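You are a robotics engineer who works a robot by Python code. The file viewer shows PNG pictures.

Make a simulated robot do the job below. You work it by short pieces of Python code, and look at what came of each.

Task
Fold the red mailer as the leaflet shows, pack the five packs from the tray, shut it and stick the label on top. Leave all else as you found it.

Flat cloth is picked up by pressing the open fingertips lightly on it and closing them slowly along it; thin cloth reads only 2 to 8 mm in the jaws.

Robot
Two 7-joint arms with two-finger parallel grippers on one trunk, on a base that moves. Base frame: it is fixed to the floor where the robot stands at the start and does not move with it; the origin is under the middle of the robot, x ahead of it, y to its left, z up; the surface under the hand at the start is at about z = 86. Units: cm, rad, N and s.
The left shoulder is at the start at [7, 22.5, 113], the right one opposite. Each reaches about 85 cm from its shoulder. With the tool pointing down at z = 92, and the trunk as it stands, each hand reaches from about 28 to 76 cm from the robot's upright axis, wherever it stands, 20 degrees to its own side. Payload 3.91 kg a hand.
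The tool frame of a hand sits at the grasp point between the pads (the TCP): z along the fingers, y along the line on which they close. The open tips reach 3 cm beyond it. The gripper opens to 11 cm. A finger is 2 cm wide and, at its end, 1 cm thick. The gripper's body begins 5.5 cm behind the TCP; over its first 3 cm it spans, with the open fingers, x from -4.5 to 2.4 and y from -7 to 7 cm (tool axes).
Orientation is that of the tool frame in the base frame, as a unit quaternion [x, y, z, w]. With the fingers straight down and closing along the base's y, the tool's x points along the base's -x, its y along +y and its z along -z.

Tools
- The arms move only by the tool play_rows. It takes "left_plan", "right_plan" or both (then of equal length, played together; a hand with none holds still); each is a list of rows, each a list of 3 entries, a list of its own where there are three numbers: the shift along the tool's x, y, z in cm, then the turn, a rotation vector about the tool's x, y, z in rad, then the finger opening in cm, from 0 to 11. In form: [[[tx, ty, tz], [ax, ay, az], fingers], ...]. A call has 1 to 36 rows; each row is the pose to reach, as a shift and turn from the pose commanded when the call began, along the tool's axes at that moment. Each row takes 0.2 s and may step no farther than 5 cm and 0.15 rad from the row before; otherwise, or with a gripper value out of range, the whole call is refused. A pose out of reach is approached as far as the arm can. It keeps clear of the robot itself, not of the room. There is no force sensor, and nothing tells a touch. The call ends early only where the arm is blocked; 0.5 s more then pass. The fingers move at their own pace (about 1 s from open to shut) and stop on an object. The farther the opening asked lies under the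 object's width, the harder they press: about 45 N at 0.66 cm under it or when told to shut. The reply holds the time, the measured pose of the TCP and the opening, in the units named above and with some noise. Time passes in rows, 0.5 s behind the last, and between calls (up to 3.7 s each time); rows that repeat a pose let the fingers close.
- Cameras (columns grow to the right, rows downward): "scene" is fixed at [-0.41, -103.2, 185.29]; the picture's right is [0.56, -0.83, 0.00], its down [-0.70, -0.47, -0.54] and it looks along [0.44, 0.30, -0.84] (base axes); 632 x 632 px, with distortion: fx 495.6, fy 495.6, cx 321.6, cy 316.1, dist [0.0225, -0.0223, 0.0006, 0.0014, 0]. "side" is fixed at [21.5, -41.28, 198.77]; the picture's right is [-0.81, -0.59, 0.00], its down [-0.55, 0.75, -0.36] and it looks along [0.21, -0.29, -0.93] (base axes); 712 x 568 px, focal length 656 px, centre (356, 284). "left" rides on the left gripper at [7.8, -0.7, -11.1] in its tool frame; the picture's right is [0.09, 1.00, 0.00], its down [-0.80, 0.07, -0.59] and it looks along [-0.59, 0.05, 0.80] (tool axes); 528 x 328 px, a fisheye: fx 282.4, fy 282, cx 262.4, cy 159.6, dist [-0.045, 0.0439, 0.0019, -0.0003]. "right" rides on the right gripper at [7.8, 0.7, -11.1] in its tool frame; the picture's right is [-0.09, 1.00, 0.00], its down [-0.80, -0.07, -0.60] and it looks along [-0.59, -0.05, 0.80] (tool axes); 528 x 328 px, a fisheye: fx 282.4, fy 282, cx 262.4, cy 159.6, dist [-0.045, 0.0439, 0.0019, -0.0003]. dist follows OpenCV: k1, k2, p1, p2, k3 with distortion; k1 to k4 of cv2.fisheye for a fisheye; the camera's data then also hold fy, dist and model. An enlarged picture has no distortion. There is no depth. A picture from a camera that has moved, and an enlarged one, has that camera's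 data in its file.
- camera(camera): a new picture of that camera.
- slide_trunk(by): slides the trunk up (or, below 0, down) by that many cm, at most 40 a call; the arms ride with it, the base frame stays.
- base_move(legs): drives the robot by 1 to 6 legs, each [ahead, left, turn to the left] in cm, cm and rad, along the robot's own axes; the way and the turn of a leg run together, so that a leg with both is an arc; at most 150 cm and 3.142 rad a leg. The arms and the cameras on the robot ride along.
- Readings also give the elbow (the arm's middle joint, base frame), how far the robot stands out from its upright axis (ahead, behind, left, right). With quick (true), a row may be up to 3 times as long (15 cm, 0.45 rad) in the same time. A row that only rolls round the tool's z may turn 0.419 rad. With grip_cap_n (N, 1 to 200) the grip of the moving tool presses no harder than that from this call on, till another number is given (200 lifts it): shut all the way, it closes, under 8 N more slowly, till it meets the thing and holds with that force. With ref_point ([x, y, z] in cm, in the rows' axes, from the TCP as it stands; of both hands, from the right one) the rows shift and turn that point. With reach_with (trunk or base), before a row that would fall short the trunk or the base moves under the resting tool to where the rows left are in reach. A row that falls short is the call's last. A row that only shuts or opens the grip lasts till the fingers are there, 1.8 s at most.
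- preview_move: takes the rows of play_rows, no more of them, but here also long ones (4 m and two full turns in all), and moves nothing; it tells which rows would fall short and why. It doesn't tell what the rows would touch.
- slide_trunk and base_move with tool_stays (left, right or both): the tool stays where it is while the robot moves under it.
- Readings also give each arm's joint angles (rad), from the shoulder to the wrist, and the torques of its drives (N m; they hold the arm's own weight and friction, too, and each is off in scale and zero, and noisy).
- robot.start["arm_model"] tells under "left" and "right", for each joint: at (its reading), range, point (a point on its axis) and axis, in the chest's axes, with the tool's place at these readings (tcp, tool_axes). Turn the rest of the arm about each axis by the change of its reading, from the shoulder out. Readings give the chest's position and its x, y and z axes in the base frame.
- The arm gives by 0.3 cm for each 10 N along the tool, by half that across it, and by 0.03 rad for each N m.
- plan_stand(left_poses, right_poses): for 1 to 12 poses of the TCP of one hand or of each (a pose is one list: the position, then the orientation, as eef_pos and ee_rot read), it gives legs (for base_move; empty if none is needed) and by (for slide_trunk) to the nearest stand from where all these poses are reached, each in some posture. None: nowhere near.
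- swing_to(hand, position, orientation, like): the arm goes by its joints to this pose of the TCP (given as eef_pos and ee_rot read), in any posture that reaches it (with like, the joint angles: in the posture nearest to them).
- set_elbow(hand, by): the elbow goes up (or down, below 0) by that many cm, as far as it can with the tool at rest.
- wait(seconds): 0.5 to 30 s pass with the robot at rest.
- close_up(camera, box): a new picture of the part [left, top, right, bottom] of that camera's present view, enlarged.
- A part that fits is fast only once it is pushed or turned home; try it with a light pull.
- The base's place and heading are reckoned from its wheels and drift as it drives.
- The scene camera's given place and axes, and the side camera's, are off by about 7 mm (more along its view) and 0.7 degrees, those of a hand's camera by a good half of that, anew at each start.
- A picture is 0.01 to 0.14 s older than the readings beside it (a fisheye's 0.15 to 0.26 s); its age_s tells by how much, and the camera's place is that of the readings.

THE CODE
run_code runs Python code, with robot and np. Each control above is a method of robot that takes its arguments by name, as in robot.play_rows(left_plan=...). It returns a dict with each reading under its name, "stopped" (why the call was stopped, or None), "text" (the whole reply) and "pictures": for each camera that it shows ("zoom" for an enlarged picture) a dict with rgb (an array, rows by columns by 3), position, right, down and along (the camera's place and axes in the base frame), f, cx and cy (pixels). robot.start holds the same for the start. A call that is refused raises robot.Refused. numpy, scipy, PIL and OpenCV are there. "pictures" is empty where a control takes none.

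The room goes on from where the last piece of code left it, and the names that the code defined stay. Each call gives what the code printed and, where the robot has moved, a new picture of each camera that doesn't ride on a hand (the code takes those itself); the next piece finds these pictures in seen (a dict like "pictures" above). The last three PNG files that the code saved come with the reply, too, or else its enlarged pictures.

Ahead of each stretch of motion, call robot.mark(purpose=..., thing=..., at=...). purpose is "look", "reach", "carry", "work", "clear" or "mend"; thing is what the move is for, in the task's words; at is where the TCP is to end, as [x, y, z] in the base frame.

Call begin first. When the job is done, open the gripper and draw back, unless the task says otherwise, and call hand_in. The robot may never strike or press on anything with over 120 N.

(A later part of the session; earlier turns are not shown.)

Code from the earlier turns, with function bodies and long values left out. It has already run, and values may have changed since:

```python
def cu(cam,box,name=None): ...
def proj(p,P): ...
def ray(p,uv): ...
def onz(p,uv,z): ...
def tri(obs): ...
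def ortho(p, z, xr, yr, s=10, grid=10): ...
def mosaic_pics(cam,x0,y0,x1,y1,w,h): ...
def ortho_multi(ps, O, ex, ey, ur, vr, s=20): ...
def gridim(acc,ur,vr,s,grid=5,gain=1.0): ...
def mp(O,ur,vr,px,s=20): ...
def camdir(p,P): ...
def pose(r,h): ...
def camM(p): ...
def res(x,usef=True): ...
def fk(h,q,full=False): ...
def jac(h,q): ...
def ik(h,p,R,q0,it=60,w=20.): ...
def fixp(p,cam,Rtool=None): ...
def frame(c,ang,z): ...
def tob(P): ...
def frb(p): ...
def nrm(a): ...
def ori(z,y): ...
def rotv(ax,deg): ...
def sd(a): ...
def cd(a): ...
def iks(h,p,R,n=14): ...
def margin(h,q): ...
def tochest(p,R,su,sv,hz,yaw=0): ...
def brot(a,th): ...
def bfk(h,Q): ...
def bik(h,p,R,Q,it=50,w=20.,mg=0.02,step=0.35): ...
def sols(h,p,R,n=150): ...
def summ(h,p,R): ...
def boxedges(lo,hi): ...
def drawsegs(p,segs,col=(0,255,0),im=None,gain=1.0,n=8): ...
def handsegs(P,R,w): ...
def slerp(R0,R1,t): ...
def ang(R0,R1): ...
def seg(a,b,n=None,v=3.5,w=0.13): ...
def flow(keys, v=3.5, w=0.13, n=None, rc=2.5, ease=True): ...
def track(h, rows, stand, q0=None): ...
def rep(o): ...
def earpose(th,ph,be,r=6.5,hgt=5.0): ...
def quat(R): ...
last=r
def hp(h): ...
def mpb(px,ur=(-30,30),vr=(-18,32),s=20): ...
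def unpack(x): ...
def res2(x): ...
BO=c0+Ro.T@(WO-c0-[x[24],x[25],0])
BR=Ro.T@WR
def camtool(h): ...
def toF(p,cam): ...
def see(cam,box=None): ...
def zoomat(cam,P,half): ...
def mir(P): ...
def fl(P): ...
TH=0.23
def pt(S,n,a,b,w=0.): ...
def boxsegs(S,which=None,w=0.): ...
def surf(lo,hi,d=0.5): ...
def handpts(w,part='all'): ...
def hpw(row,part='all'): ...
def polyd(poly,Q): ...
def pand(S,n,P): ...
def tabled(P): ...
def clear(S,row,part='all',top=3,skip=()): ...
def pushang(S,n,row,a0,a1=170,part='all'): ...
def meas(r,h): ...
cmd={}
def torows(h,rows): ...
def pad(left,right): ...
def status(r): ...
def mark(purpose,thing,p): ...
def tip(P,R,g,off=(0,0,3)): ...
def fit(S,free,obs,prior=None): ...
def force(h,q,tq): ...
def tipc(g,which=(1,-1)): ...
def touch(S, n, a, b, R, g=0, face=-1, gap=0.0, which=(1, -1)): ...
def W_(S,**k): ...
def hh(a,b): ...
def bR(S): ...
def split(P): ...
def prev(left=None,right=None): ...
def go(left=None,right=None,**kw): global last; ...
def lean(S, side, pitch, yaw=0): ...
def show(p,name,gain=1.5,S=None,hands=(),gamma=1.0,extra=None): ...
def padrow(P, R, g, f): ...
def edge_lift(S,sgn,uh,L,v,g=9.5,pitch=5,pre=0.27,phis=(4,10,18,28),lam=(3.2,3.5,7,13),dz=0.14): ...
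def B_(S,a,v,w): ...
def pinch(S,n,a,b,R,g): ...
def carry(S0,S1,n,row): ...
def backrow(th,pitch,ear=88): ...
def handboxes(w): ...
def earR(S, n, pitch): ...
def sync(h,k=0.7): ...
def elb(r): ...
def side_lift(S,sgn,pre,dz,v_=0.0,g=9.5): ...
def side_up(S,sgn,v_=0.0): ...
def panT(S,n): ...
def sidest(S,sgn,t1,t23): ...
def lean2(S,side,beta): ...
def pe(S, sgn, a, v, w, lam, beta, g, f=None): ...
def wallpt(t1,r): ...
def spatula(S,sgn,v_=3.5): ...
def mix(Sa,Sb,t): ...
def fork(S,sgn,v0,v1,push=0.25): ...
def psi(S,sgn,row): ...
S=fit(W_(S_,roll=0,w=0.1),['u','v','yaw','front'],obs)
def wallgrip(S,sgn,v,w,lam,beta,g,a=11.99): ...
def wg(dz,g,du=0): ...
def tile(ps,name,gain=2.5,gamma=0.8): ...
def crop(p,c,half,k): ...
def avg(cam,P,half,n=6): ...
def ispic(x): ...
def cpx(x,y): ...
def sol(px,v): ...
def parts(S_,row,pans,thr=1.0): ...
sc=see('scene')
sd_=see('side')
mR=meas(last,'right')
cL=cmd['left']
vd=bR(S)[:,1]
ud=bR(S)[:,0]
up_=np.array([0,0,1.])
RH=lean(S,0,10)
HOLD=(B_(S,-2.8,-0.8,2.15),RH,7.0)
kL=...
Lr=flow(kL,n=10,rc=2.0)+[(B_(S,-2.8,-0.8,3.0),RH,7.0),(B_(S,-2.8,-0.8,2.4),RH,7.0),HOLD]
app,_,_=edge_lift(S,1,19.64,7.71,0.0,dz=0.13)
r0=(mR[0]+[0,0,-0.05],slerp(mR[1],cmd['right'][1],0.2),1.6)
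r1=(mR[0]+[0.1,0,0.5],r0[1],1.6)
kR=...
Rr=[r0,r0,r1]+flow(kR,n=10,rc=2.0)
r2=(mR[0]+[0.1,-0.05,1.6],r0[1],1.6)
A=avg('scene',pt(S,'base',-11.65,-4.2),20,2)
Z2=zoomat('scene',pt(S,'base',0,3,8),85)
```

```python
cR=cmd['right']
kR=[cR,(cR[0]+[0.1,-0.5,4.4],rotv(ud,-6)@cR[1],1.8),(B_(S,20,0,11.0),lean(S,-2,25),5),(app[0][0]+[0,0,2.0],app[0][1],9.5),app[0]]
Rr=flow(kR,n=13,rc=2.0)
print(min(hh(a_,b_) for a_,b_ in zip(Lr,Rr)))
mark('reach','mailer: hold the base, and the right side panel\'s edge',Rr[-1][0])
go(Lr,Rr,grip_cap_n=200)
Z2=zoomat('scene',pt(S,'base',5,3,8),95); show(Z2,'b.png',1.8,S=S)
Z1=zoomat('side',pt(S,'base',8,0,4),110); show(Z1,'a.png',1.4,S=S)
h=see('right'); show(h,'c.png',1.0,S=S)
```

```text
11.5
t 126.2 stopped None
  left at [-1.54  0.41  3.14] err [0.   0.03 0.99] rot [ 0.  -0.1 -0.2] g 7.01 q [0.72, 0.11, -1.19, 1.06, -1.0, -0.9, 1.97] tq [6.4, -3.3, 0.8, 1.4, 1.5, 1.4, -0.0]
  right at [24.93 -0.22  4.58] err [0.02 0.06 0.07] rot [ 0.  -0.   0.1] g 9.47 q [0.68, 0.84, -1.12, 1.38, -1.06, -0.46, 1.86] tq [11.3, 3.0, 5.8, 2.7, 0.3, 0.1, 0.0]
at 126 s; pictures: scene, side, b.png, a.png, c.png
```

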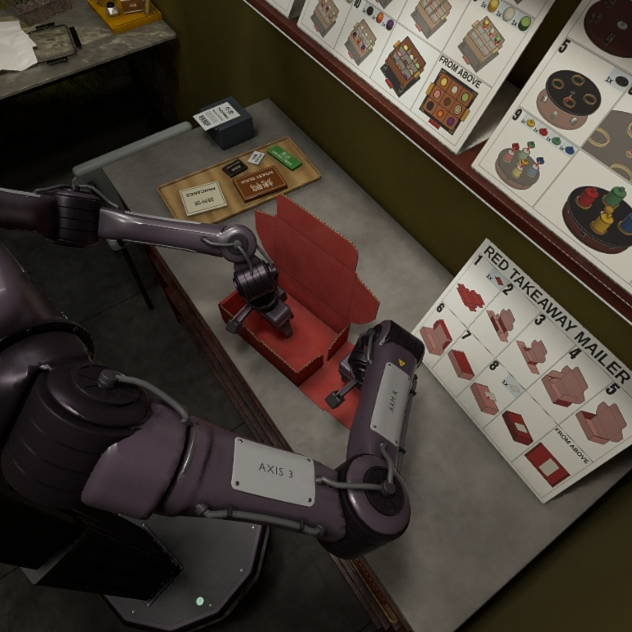

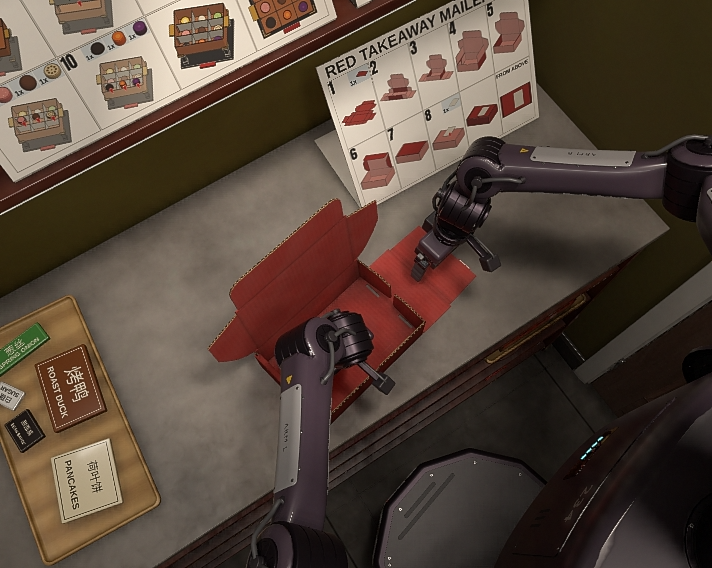

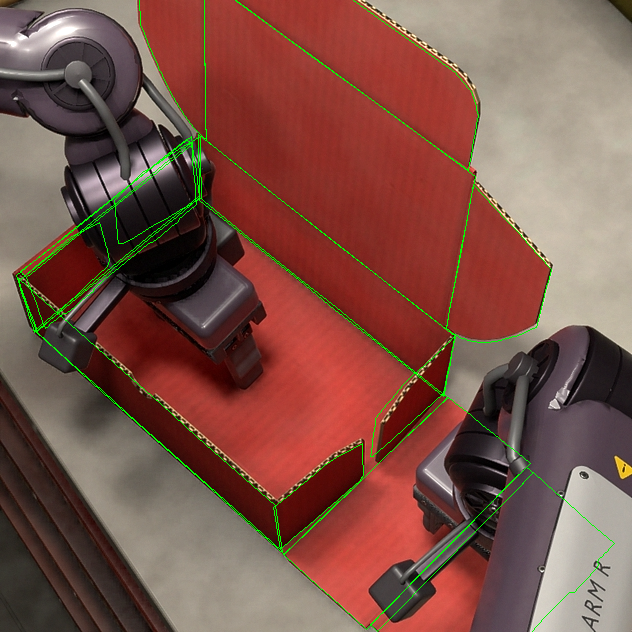

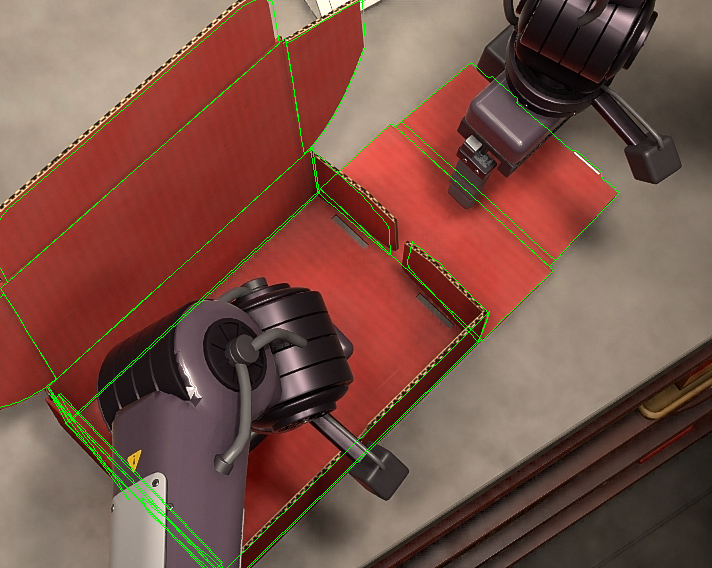

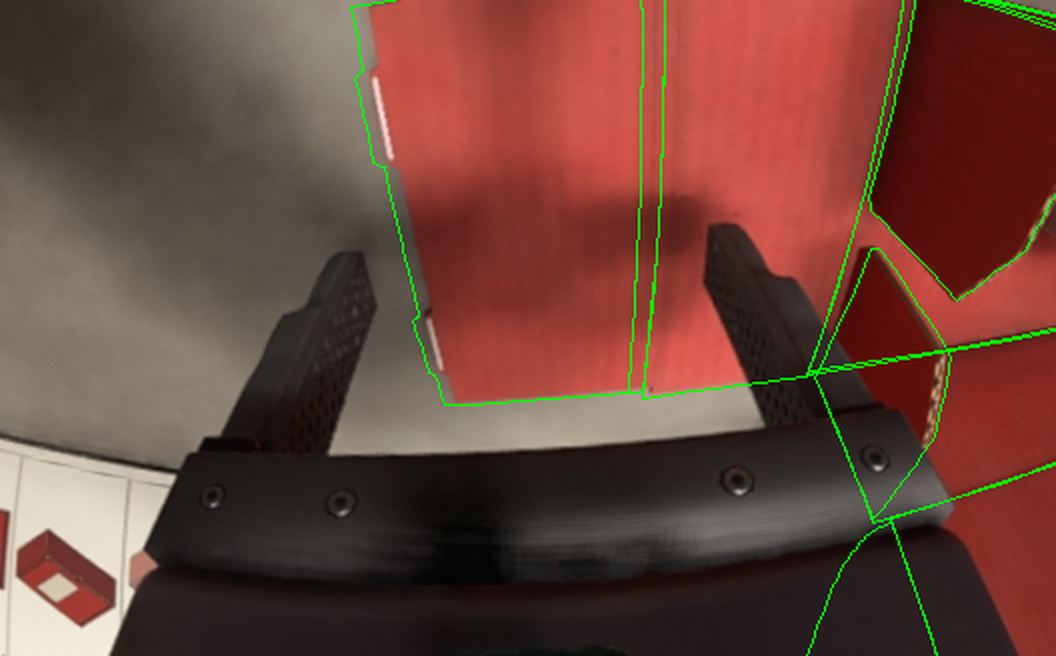

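```python
m=meas(last,'right')
hz=see('right',[130,60,290,220]); 
ex=[]
for f in (-1,1):
    c=[m[0]+m[1]@np.array([x,f*m[2]/2,z]) for x,z in ((1,-3),(1,3),(-1,3),(-1,-3))]; ex+=[(c[i],c[i+1]) for i in range(3)]
show(hz,'a.png',1.3,S=S,extra=ex)
hz2=see('right',[290,60,450,220]); show(hz2,'b.png',1.3,S=S,extra=ex)
print(elb(last))
```

```text
{'left': [-27.0, -20.0, 34.6], 'right': [40.6, -26.1, 40.7]}
at 126 s; pictures: a.png, b.png
```

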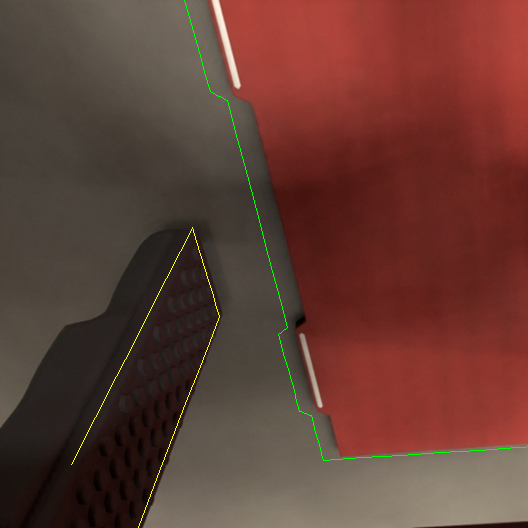

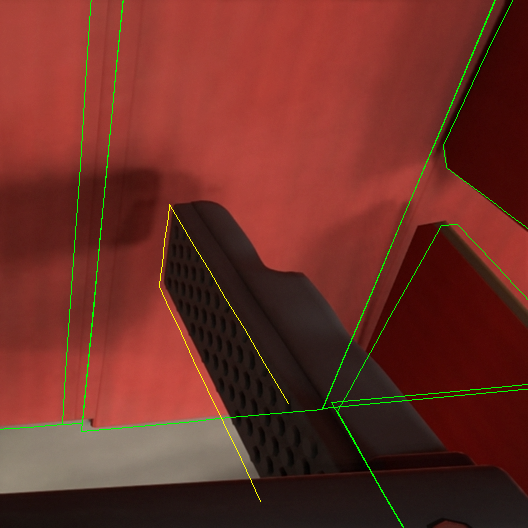

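```python
def shiftF(d):
    global BO
    d=np.asarray(d,float); BO=BO-BR@d
    for h in cmd: cmd[h]=(cmd[h][0]+d,cmd[h][1],cmd[h][2])
shiftF([0.33,0,0])
S['front']=89.5; S['back']=84.5; S['eBR']=85.5; S['eFR']=85
app,_,_=edge_lift(S,1,19.64,7.71,0.0,dz=0.15)
push,upr=side_lift(S,1,0.5,0.15)
rows=app[1:]+push+upr
for r_ in rows: print(np.round(r_[0],2),parts(S,r_,('table','eFR','eBR','wR'),0.8))
prev(None,rows)
mark('work','right side panel of the mailer: lift its edge',rows[-1][0])
go(None,rows)
h=see('right'); show(h,'c.png',1.0,S=sidest(S,1,0,29))
Z1=zoomat('side',pt(S,'base',18,0,3),60); show(Z1,'a.png',1.4,S=sidest(S,1,0,29))
```

```text
[24.62 -0.27  3.24] [('tip+', 'table', 0.65), ('tip+', 'wR', 0.42), ('tip-', 'table', 0.1)]
[24.52 -0.27  2.94] [('tip+', 'table', 0.35), ('tip+', 'wR', 0.12), ('tip-', 'table', -0.2)]
[23.97 -0.24  2.94] [('tip+', 'table', 0.35), ('tip+', 'wR', 0.12), ('tip-', 'table', -0.2)]
[23.67 -0.23  2.97] [('tip+', 'table', 0.38), ('tip+', 'wR', 0.15), ('tip-', 'table', -0.17)]
[23.52 -0.22  3.07] [('tip+', 'table', 0.48), ('tip+', 'wR', 0.25), ('tip-', 'table', -0.07)]
[23.26 -0.19  3.29] [('tip+', 'table', 0.45), ('tip+', 'wR', 0.22), ('tip-', 'table', 0.45)]
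[22.99 -0.15  3.61] [('tip+', 'table', 0.47), ('tip+', 'wR', 0.24)]
[22.95 -0.23  4.62] []
[22.98 -0.34  5.96] []
[23.02 -0.47  7.4 ] []
10 rows: every row is in reach
t 129.1 stopped None
  left at [-1.2   0.42  3.14] err [0.01 0.04 0.99] rot [ 0.  -0.1 -0.2] g 7.01 q [0.72, 0.11, -1.19, 1.06, -1.0, -0.9, 1.97] tq [6.5, -3.3, 1.0, 1.3, 1.5, 1.2, -0.0]
  right at [23.11 -0.38  7.49] err [0.09 0.09 0.09] rot [ 0.1 -0.2  0.1] g 9.47 q [0.62, 0.93, -1.03, 1.52, -1.0, -0.33, 1.86] tq [10.0, 4.2, 6.5, 3.4, 0.5, 0.2, 0.0]
at 129 s; pictures: scene, side, c.png, a.png
```

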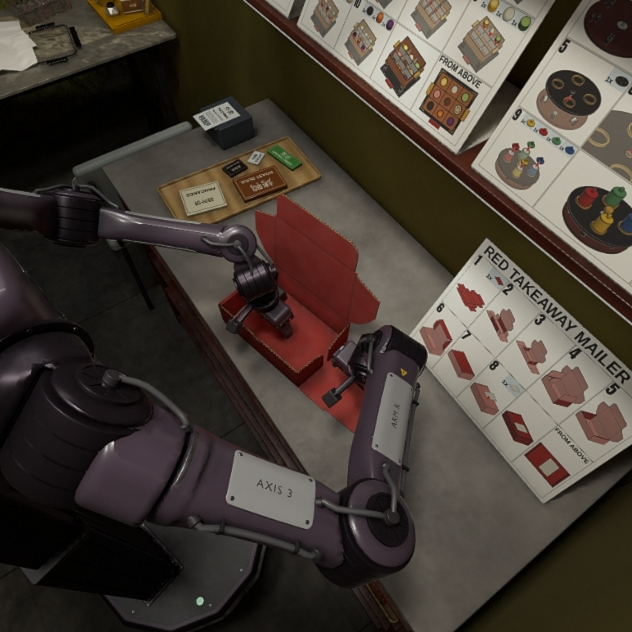

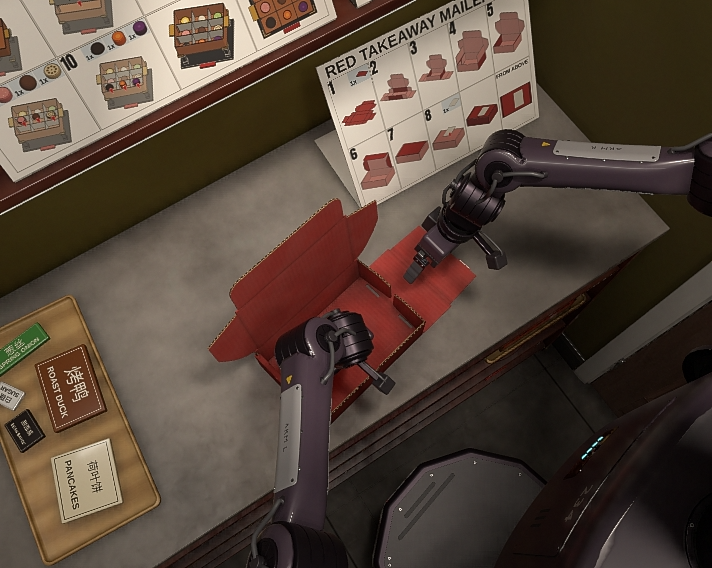

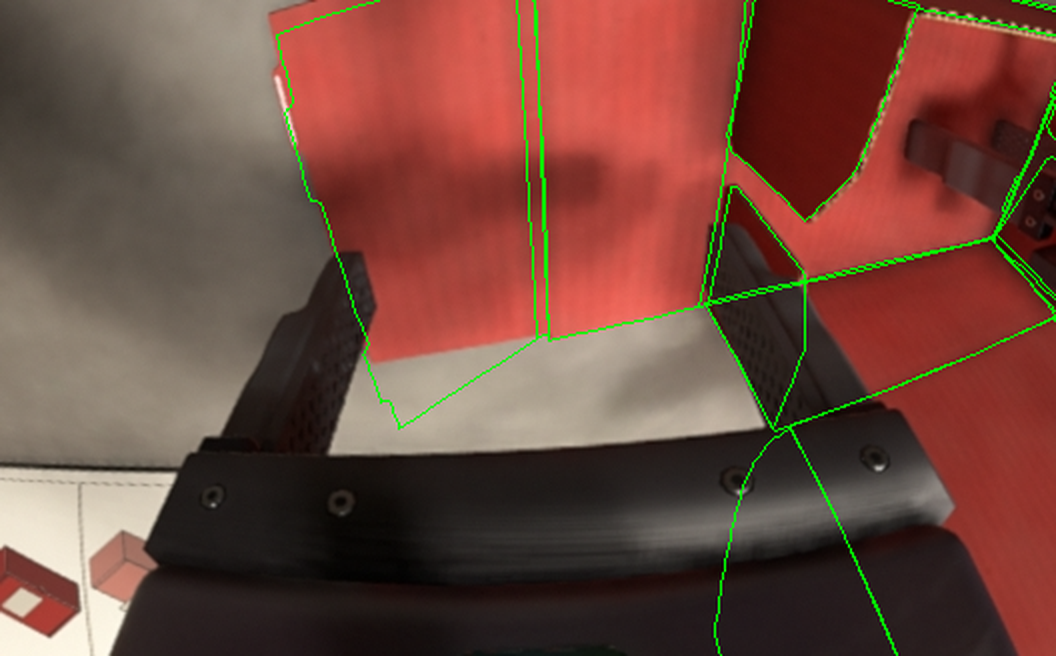

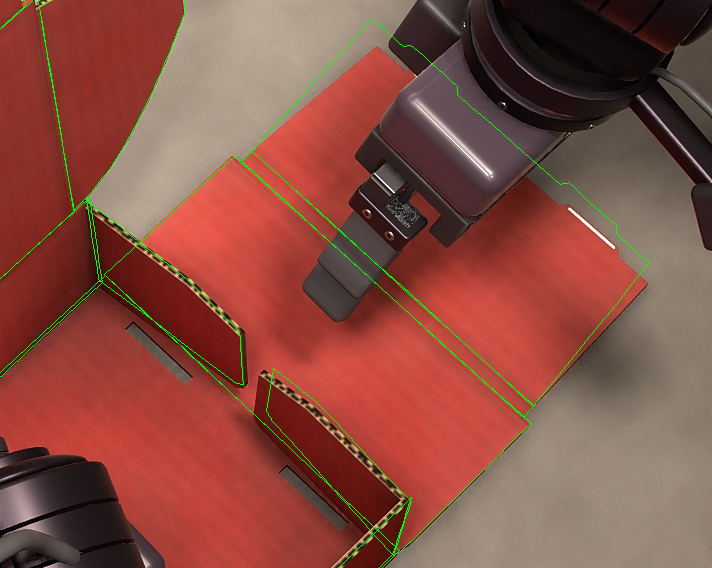

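```python
R0=lean(S,-3.0,2.0); L=7.73; g=9.5; f=-1
pr=lambda a,w,R=R0: padrow(B_(S,a,0,w),R,g,f)
E0=19.64+L
rows=flow([cmd['right'],pr(E0+0.7,2.0,lean(S,-6,4)),pr(E0+0.55,0.1)],n=4,rc=1.0)+[pr(E0+0.45,-TH-0.1),pr(E0+0.1,-TH-0.14),pr(E0-0.3,-TH-0.14),pr(E0-0.6,-TH-0.12)]
prev(None,rows)
mark('mend','right side panel of the mailer: take its edge again',rows[-1][0])
go(None,rows)
hz=see('right',[130,60,290,220]); show(hz,'a.png',1.6,S=S)
hz=see('right',[160,100,220,160]); show(hz,'b.png',2.5)
```

```text
8 rows: every row is in reach
t 130.8 stopped None
  left at [-1.19  0.43  3.14] err [0.02 0.04 0.99] rot [ 0.   0.1 -0.2] g 7.01 q [0.72, 0.12, -1.19, 1.06, -1.0, -0.9, 1.97] tq [6.1, -3.5, 1.2, 2.2, 1.7, 1.7, -0.0]
  right at [23.96 -0.14  2.97] err [ 0.52 -0.09  0.05] rot [ 0.2 -0.8  0.2] g 9.56 q [0.71, 0.75, -1.14, 1.27, -1.1, -0.46, 1.87] tq [10.4, -0.6, 5.5, 5.6, 0.5, 1.5, 0.1]
at 131 s; pictures: scene, side, a.png, b.png
```

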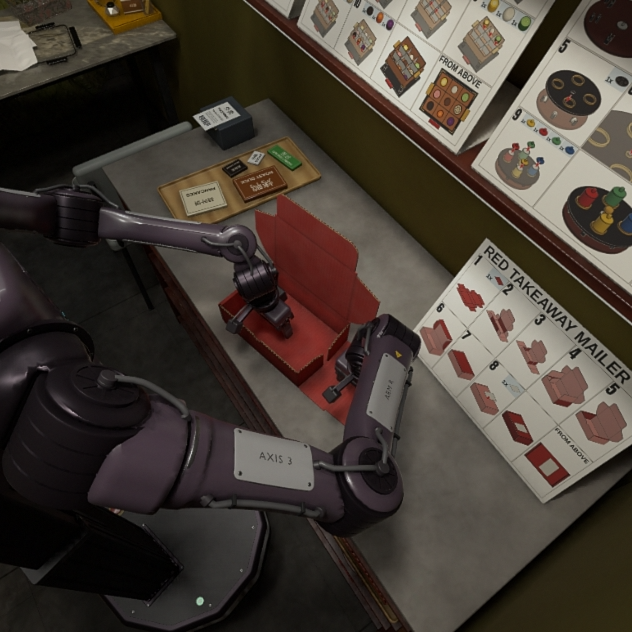

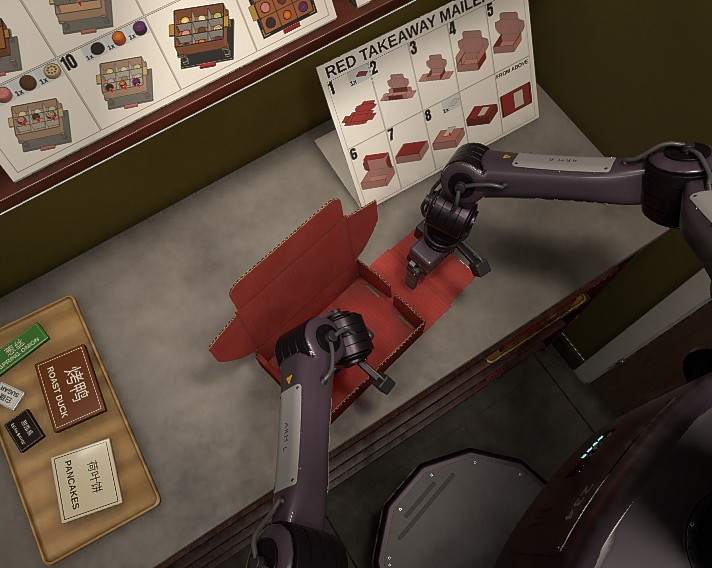

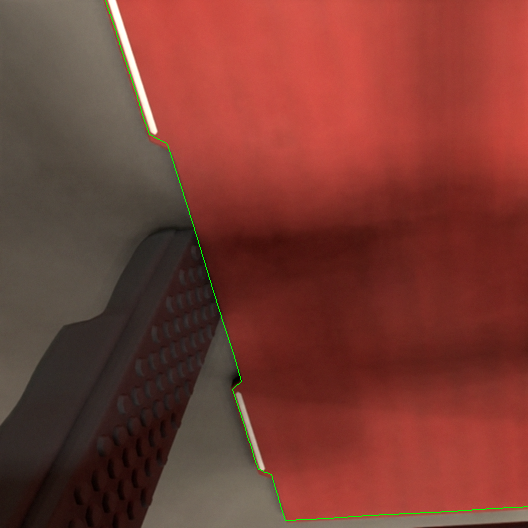

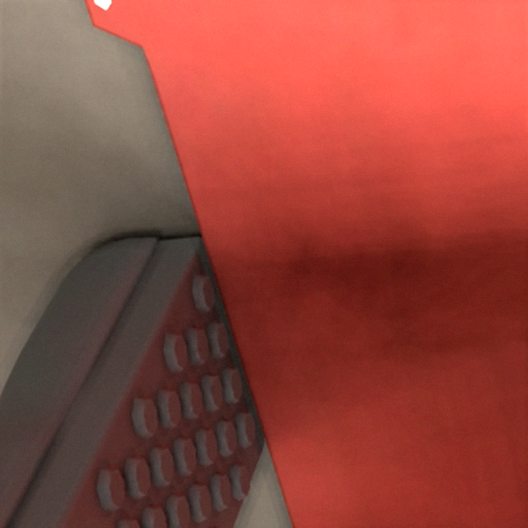

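```python
rows=[pr(19.64+(L-e_)*cd(p_),-TH-0.1+7.35*sd(p_),lean(S,-l_,pi_)) for p_,e_,l_,pi_ in [(1.2,0.66,3,2),(3,0.7,3,2),(6,0.72,3.5,2),(10,0.75,4.5,3),(16,0.8,7,4),(23,0.85,10,6),(30,0.9,14,7)]]
mark('work','right side panel of the mailer: lift its edge',rows[-1][0])
go(None,rows)
h=see('right'); show(h,'c.png',1.0,S=sidest(S,1,0,30))
```

```text
t 132.6 stopped None
  left at [-1.19  0.43  3.14] err [0.02 0.04 0.99] rot [ 0.  -0.  -0.3] g 7.01 q [0.72, 0.12, -1.19, 1.06, -1.0, -0.9, 1.96] tq [6.4, -4.3, 0.9, 1.6, 1.4, 1.6, 0.0]
  right at [23.6  -0.33  7.59] err [0.69 0.08 0.1 ] rot [-0.2 -1.6 -0. ] g 9.58 q [0.64, 0.92, -1.04, 1.49, -1.04, -0.32, 1.86] tq [10.3, -1.4, 6.2, 6.4, 1.4, 2.1, 0.1]
at 133 s; pictures: scene, side, c.png
```

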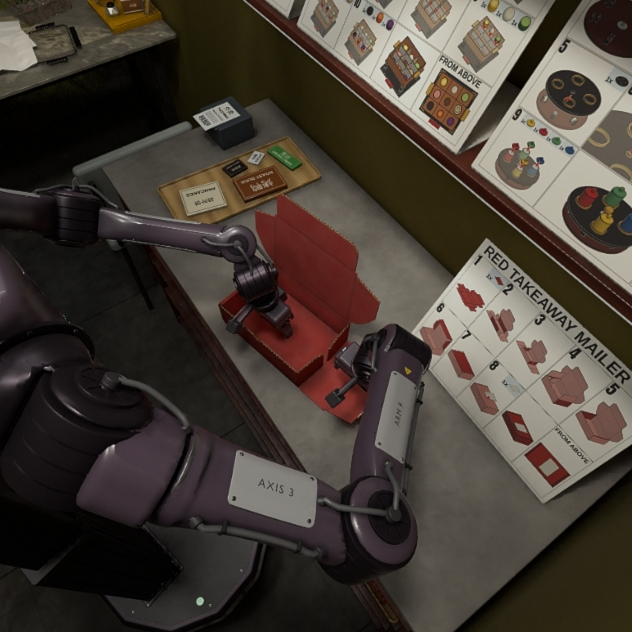

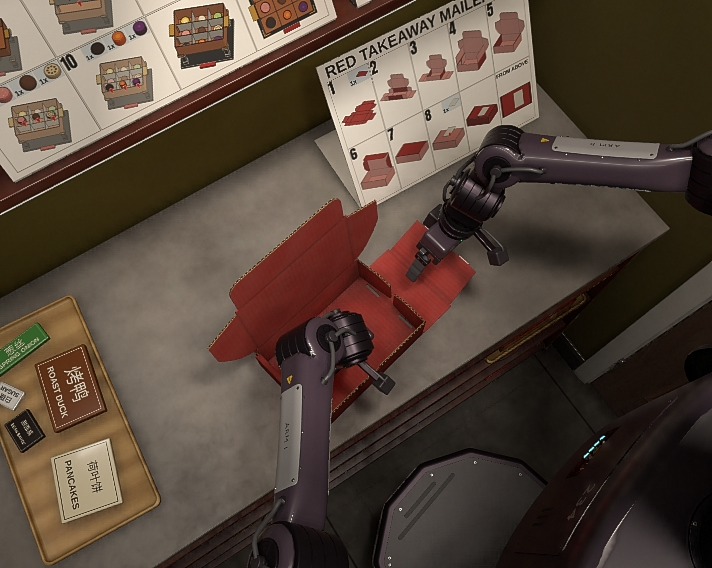

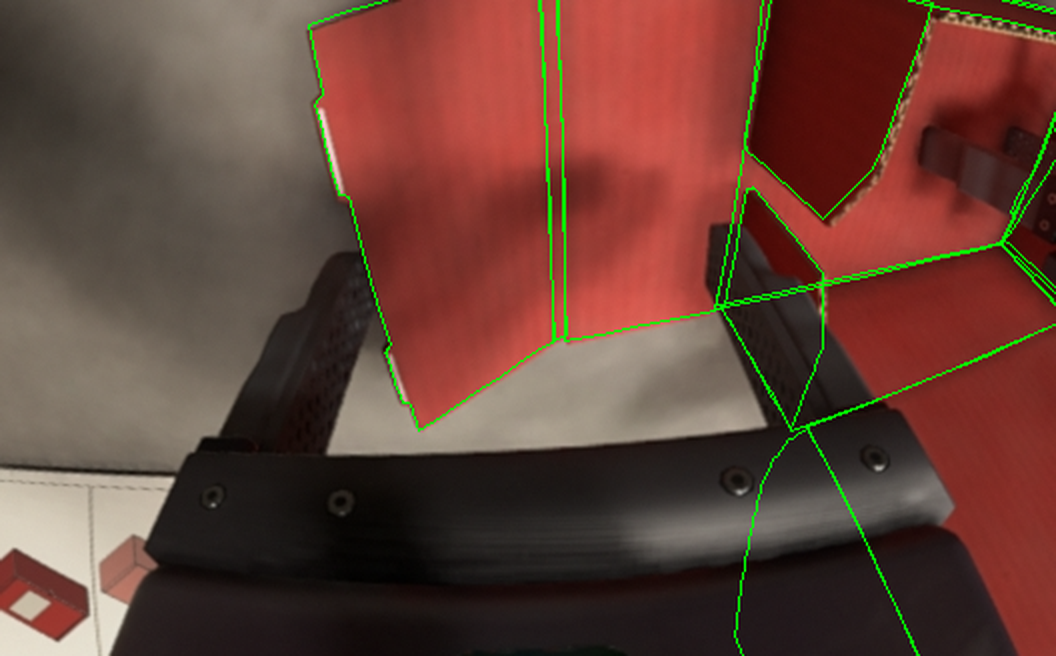

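```python
spec=[(24.95,4.05,21,8,9.5),(24.1,4.75,28,8,9.8),(23.0,5.4,35,8,10.2),(21.8,5.9,42,8,10.5),(20.6,6.3,48,8,10.5),(19.4,6.4,53,8,10.5),(18.4,6.3,57,8,10.5),(18.3,6.2,58,8,10.5),(19.7,5.9,60,8,10.5),(21.6,4.6,61,8,10.5),(22.8,2.6,62,8,10.5),(22.5,1.05,62,8,10.5)]
rows=[pe(S,1,a,1.0*i/11,w,l_,be,g_) for i,(a,w,l_,be,g_) in enumerate(spec)]
sp,T1=spatula(S,1,1.0); fk=fork(S,1,1.0,3.5)
STAND=(-3.2+0.33,-47,143)
tr=track('right',rows+sp[3:]+fk,STAND,last['right_joint angles'])
M=np.array([[0,-1,0],[1,0,0],[0,0,1.]])
for r_,(q,e_,mg,pts) in zip(rows+sp[3:]+fk,tr):
    print(np.round(r_[0],1),np.round(q,2),round(e_,2),round(mg,2),'elbow',np.round(M@pts[3]+[STAND[0],STAND[1],143-86.5],0),'wrist',np.round(M@pts[5]+[STAND[0],STAND[1],143-86.5],0),hh(r_,cmd['left']),clear(S,r_,top=1,skip=('wR','sR','iR')))
prev(None,rows+sp[3:]+fk[:12])
```

```text
[22.8 -0.3  8.5] [ 0.61  0.97 -1.02  1.5  -0.97 -0.15  1.86] 0.0 0.5 elbow [ 43. -29.  42.] wrist [29. -3. 26.] 11.8 [('eFR', 3.04)]
[22.4 -0.2  9.7] [ 0.59  1.   -0.99  1.49 -0.94 -0.    1.85] 0.0 0.53 elbow [ 44. -30.  43.] wrist [31. -3. 26.] 11.2 [('eFR', 4.17)]
[21.8 -0.1 10.8] [ 0.57  1.02 -0.98  1.48 -0.91  0.13  1.84] 0.0 0.56 elbow [ 44. -30.  43.] wrist [32. -3. 26.] 10.4 [('table', 4.94)]
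[21.1  0.  11.6] [ 0.55  1.02 -0.95  1.45 -0.89  0.27  1.83] 0.0 0.58 elbow [ 44. -30.  43.] wrist [34. -3. 26.] 9.9 [('table', 5.36)]
[20.6  0.1 12.2] [ 0.53  1.01 -0.93  1.41 -0.87  0.38  1.81] 0.0 0.59 elbow [ 44. -31.  42.] wrist [34. -3. 25.] 9.8 [('table', 5.69)]
[19.9  0.3 12.4] [ 0.52  0.99 -0.93  1.37 -0.86  0.47  1.8 ] 0.0 0.61 elbow [ 44. -30.  42.] wrist [35. -3. 24.] 9.6 [('table', 5.75)]
[19.3  0.4 12.3] [ 0.51  0.96 -0.92  1.32 -0.85  0.54  1.78] 0.0 0.61 elbow [ 43. -30.  41.] wrist [35. -3. 23.] 9.4 [('eFR', 5.54)]
[19.3  0.5 12.2] [ 0.51  0.95 -0.93  1.3  -0.85  0.56  1.77] 0.0 0.61 elbow [ 43. -30.  41.] wrist [35. -3. 22.] 9.4 [('eFR', 5.43)]
[20.9  0.5 11.9] [ 0.54  0.96 -0.97  1.23 -0.85  0.65  1.74] 0.0 0.62 elbow [ 43. -30.  41.] wrist [37. -3. 21.] 11.0 [('table', 5.19)]
[22.9  0.5 10.6] [ 0.59  0.94 -1.05  1.12 -0.86  0.75  1.68] 0.0 0.61 elbow [ 43. -29.  41.] wrist [39. -3. 20.] 12.8 [('table', 3.89)]
[24.2  0.5  8.6] [ 0.63  0.88 -1.13  0.97 -0.87  0.84  1.61] 0.0 0.59 elbow [ 41. -28.  41.] wrist [41. -3. 17.] 14.0 [('table', 1.88)]
[24.   0.6  7.1] [ 0.65  0.83 -1.17  0.89 -0.86  0.86  1.59] 0.0 0.61 elbow [ 40. -27.  40.] wrist [40. -3. 16.] 13.6 [('table', 0.33)]
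[22.6  0.7  7.2] [ 0.62  0.83 -1.14  0.94 -0.85  0.82  1.61] 0.0 0.62 elbow [ 40. -27.  40.] wrist [39. -3. 16.] 12.2 [('table', 0.43)]
[21.7  0.7  7.7] [ 0.61  0.84 -1.1   0.99 -0.84  0.78  1.63] 0.0 0.62 elbow [ 41. -27.  40.] wrist [38. -3. 17.] 11.3 [('table', 0.93)]
[20.8  0.8  8.2] [ 0.59  0.85 -1.07  1.03 -0.83  0.75  1.66] 0.0 0.63 elbow [ 41. -28.  40.] wrist [37. -3. 17.] 10.5 [('table', 1.48)]
[20.1  0.8  8.8] [ 0.57  0.86 -1.05  1.08 -0.83  0.72  1.68] 0.0 0.64 elbow [ 41. -28.  40.] wrist [37. -3. 18.] 9.8 [('table', 2.09)]
[19.3  0.8  9.6] [ 0.56  0.88 -1.02  1.13 -0.83  0.69  1.7 ] 0.0 0.64 elbow [ 41. -29.  40.] wrist [36. -3. 18.] 9.1 [('table', 2.86)]
[18.6  0.9 10.4] [ 0.55  0.88 -1.    1.16 -0.82  0.69  1.72] 0.0 0.65 elbow [ 41. -29.  40.] wrist [35. -3. 19.] 8.6 [('table', 3.61)]
[17.8  0.9 11. ] [ 0.53  0.88 -0.99  1.19 -0.81  0.68  1.74] 0.0 0.65 elbow [ 41. -29.  40.] wrist [35. -2. 19.] 8.1 [('eFR', 3.24)]
[16.9  0.9 11.5] [ 0.52  0.88 -0.97  1.21 -0.81  0.68  1.76] 0.0 0.66 elbow [ 41. -29.  40.] wrist [34. -2. 19.] 7.6 [('eFR', 2.29)]
[16.   1.  11.9] [ 0.52  0.87 -0.96  1.22 -0.8   0.68  1.77] 0.0 0.67 elbow [ 41. -29.  39.] wrist [33. -2. 20.] 7.1 [('eBR', 1.39)]
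[15.2  1.  12. ] [ 0.51  0.86 -0.95  1.23 -0.79  0.68  1.78] 0.0 0.67 elbow [ 41. -29.  39.] wrist [32. -2. 19.] 6.5 [('eBR', 0.45)]
[14.6  1.  12.1] [ 0.5   0.84 -0.95  1.23 -0.79  0.68  1.78] 0.0 0.68 elbow [ 41. -29.  39.] wrist [32. -2. 19.] 6.1 [('eBR', 0.0)]
[14.8  1.  11.3] [ 0.51  0.82 -0.97  1.16 -0.79  0.74  1.75] 0.0 0.68 elbow [ 40. -29.  38.] wrist [32. -2. 18.] 6.0 [('eBR', 0.0)]
[15.1  1.  10.4] [ 0.53  0.8  -0.99  1.12 -0.79  0.77  1.73] 0.0 0.68 elbow [ 40. -28.  38.] wrist [33. -2. 17.] 6.1 [('eBR', 0.0)]
[14.8  1.  10.5] [ 0.53  0.83 -1.    1.19 -0.76  0.67  1.77] 0.0 0.71 elbow [ 40. -29.  39.] wrist [32. -2. 18.] 5.6 [('eBR', 0.0)]
[14.3  1.2 10.6] [ 0.52  0.86 -0.98  1.3  -0.75  0.5   1.82] 0.0 0.72 elbow [ 41. -29.  39.] wrist [30. -2. 20.] 4.7 [('eBR', 0.0)]
[13.8  1.4 10.4] [ 0.55  0.87 -1.    1.37 -0.76  0.34  1.86] 0.0 0.7 elbow [ 41. -29.  40.] wrist [28. -2. 22.] 4.0 [('eBR', 0.0)]
[13.3  1.6 10.1] [ 0.57  0.87 -1.02  1.44 -0.77  0.18  1.89] 0.0 0.7 elbow [ 41. -28.  40.] wrist [26. -2. 23.] 3.5 [('eBR', 0.0)]
[12.9  1.9  9.8] [ 0.61  0.85 -1.05  1.47 -0.81  0.03  1.92] 0.0 0.66 elbow [ 41. -27.  40.] wrist [24. -2. 25.] 3.0 [('eBR', 0.0)]
[12.5  2.   9.3] [ 0.65  0.83 -1.09  1.5  -0.82 -0.12  1.96] 0.0 0.64 elbow [ 40. -27.  40.] wrist [22. -2. 25.] 2.8 [('eBR', 0.0)]
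[12.1  2.2  8.7] [ 0.69  0.8  -1.14  1.52 -0.85 -0.27  1.99] 0.0 0.62 elbow [ 40. -25.  40.] wrist [20. -2. 26.] 2.8 [('eBR', 0.0)]
[11.9  2.4  8.1] [ 0.73  0.75 -1.17  1.5  -0.9  -0.38  2.02] 0.0 0.57 elbow [ 38. -24.  40.] wrist [17. -2. 26.] 3.1 [('eBR', 0.0)]
[11.8  2.6  7.5] [ 0.76  0.69 -1.21  1.47 -0.95 -0.49  2.05] 0.0 0.52 elbow [ 37. -23.  40.] wrist [16. -1. 26.] 2.8 [('eBR', 0.0)]
[12.   2.8  6.9] [ 0.79  0.64 -1.23  1.43 -0.99 -0.57  2.07] 0.0 0.47 elbow [ 36. -22.  39.] wrist [14. -1. 25.] 2.1 [('eBR', 0.0)]
[12.2  3.   6.3] [ 0.81  0.6  -1.26  1.39 -1.02 -0.63  2.08] 0.0 0.44 elbow [ 35. -21.  39.] wrist [13. -1. 25.] 2.0 [('eBR', 0.0)]
[12.5  3.2  5.9] [ 0.82  0.57 -1.27  1.35 -1.05 -0.67  2.09] 0.0 0.42 elbow [ 34. -21.  39.] wrist [12. -1. 25.] 2.0 [('eBR', 0.0)]
[12.8  3.4  5.7] [ 0.82  0.56 -1.28  1.34 -1.05 -0.68  2.08] 0.0 0.42 elbow [ 34. -21.  39.] wrist [12. -1. 24.] 2.2 [('eBR', 0.0)]
35 rows: every row is in reach
at 133 s; pictures: scene, side
```

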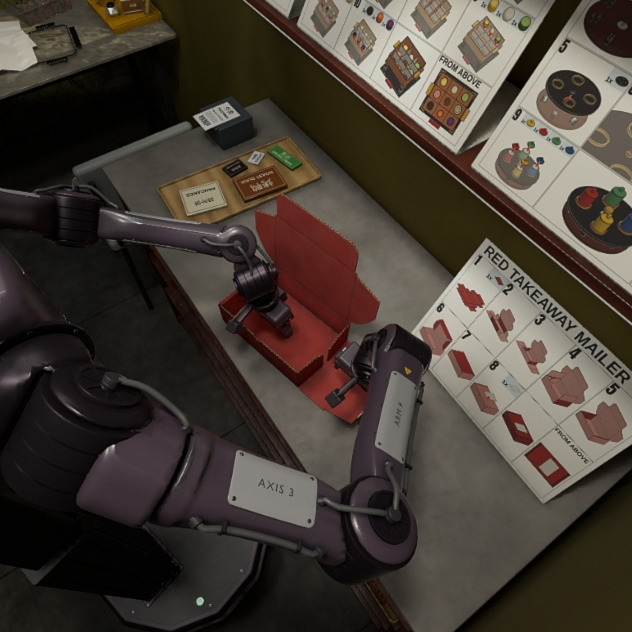

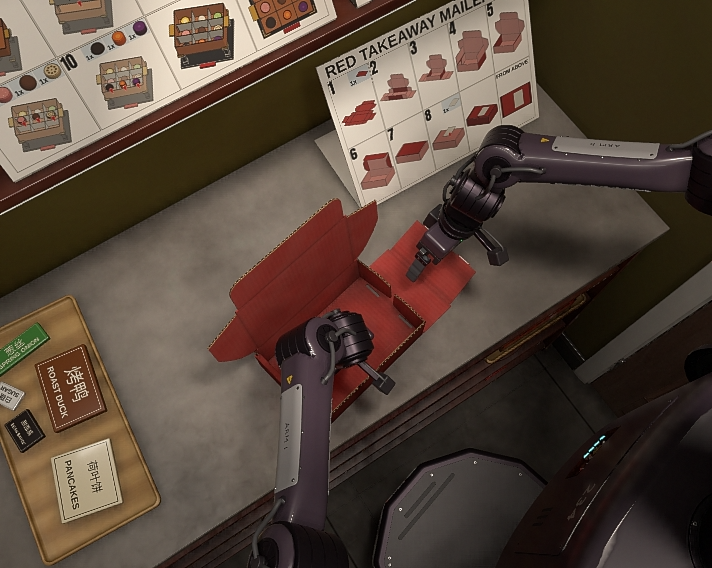

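```python
mark('work','right inner wall of the mailer: crease it',rows[-1][0])
go(None,rows)
print(elb(last))
h=see('right'); show(h,'c.png',1.0,S=sidest(S,1,0,42))
Z1=zoomat('side',pt(S,'base',18,0,3),60); show(Z1,'a.png',1.4,S=sidest(S,1,0,42))
```

```text
t 136.2 stopped None
  left at [-1.19  0.44  3.14] err [0.02 0.05 0.99] rot [ 0.  -0.  -0.3] g 7.01 q [0.72, 0.12, -1.19, 1.06, -1.0, -0.9, 1.96] tq [6.4, -3.3, 1.0, 1.6, 1.5, 1.4, -0.0]
  right at [23.83  0.56  7.12] err [-0.13 -0.07  0.04] rot [0.2 0.2 0.1] g 10.48 q [0.6, 0.81, -1.05, 0.87, -0.97, 0.8, 1.49] tq [10.9, 4.9, 4.8, 1.7, 0.0, 0.8, 0.0]
{'left': [-26.9, -19.8, 34.6], 'right': [40.3, -26.7, 39.1]}
at 136 s; pictures: scene, side, c.png, a.png
```

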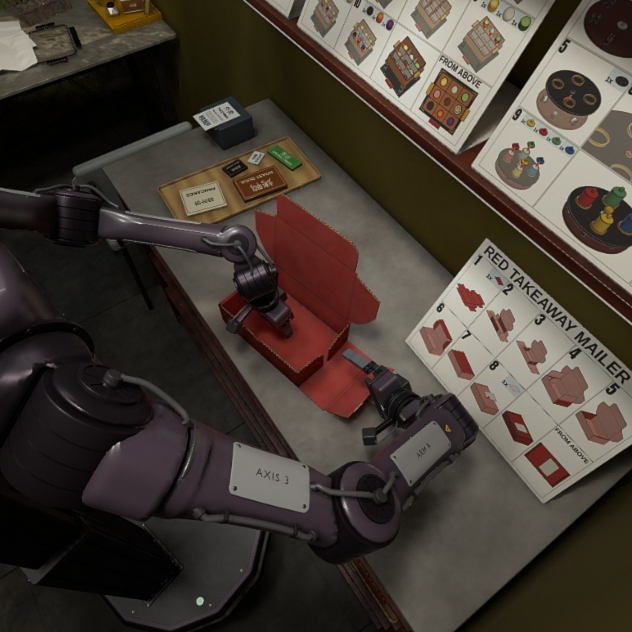

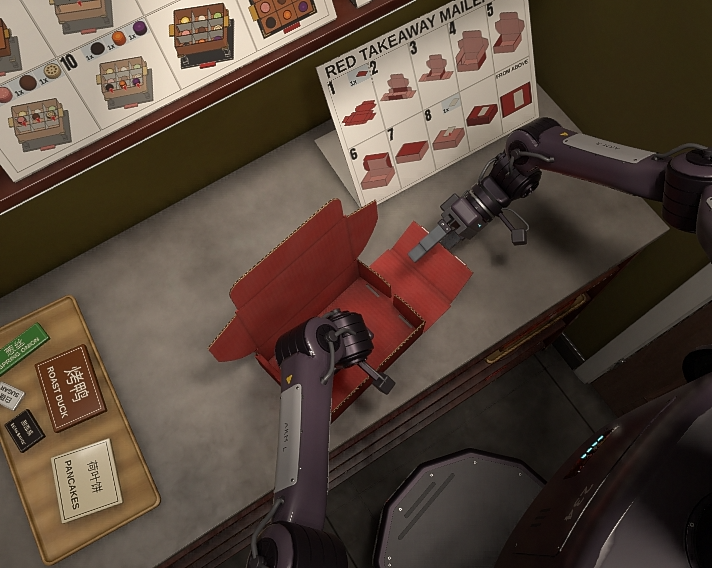

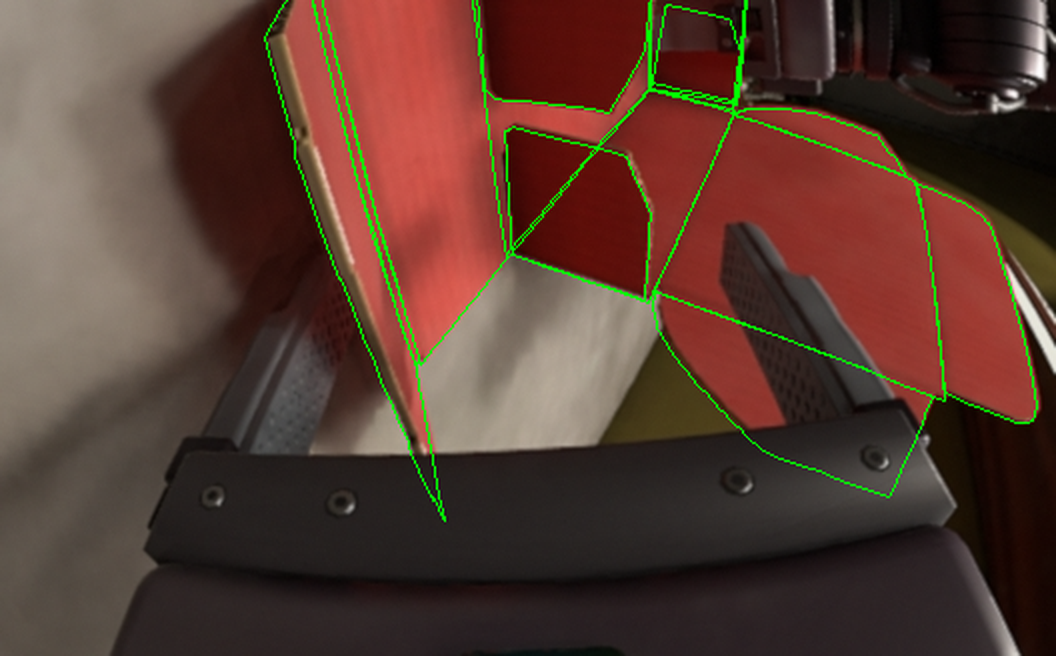

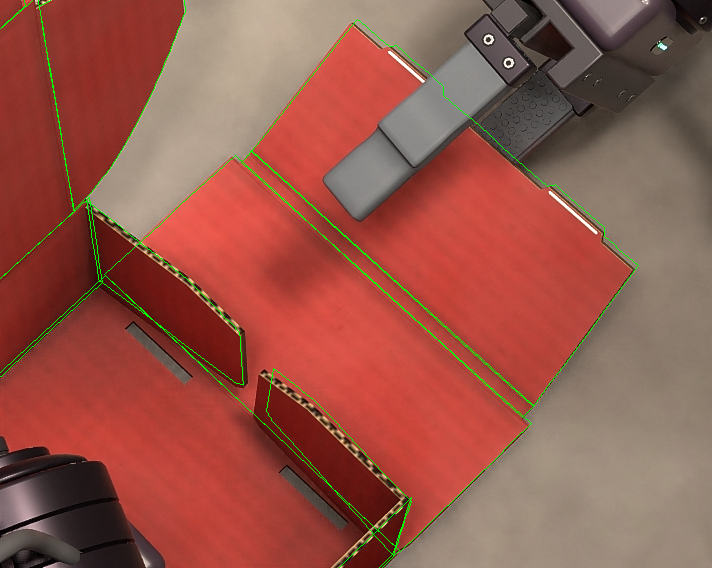

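```python
rows=[pe(S,1,21.6,1.0,1.0,62,8,10.5)]+sp[3:]
mark('work','right side wall of the mailer: raise it',rows[-1][0])
go(None,rows)
S2=W_(sidest(S,1,90,47),eBR=90,eFR=90)
h=see('right'); show(h,'c.png',1.0,S=S2)
Z1=zoomat('scene',pt(S,'base',10,0,6),60); show(Z1,'a.png',1.8,S=S2)
```

```text
t 139.1 stopped None
  left at [-1.19  0.45  3.14] err [0.02 0.06 0.99] rot [ 0.  -0.  -0.3] g 7.0 q [0.72, 0.12, -1.19, 1.06, -1.0, -0.9, 1.97] tq [6.5, -3.1, 1.2, 1.6, 1.5, 1.2, -0.0]
  right at [14.7   1.09 12.01] err [ 0.13  0.04 -0.07] rot [ 0.2 -0.3  0.2] g 10.48 q [0.46, 0.82, -0.86, 1.22, -0.86, 0.64, 1.72] tq [9.6, 3.0, 5.6, 4.1, 0.2, 1.1, 0.1]
at 139 s; pictures: scene, side, c.png, a.png
```

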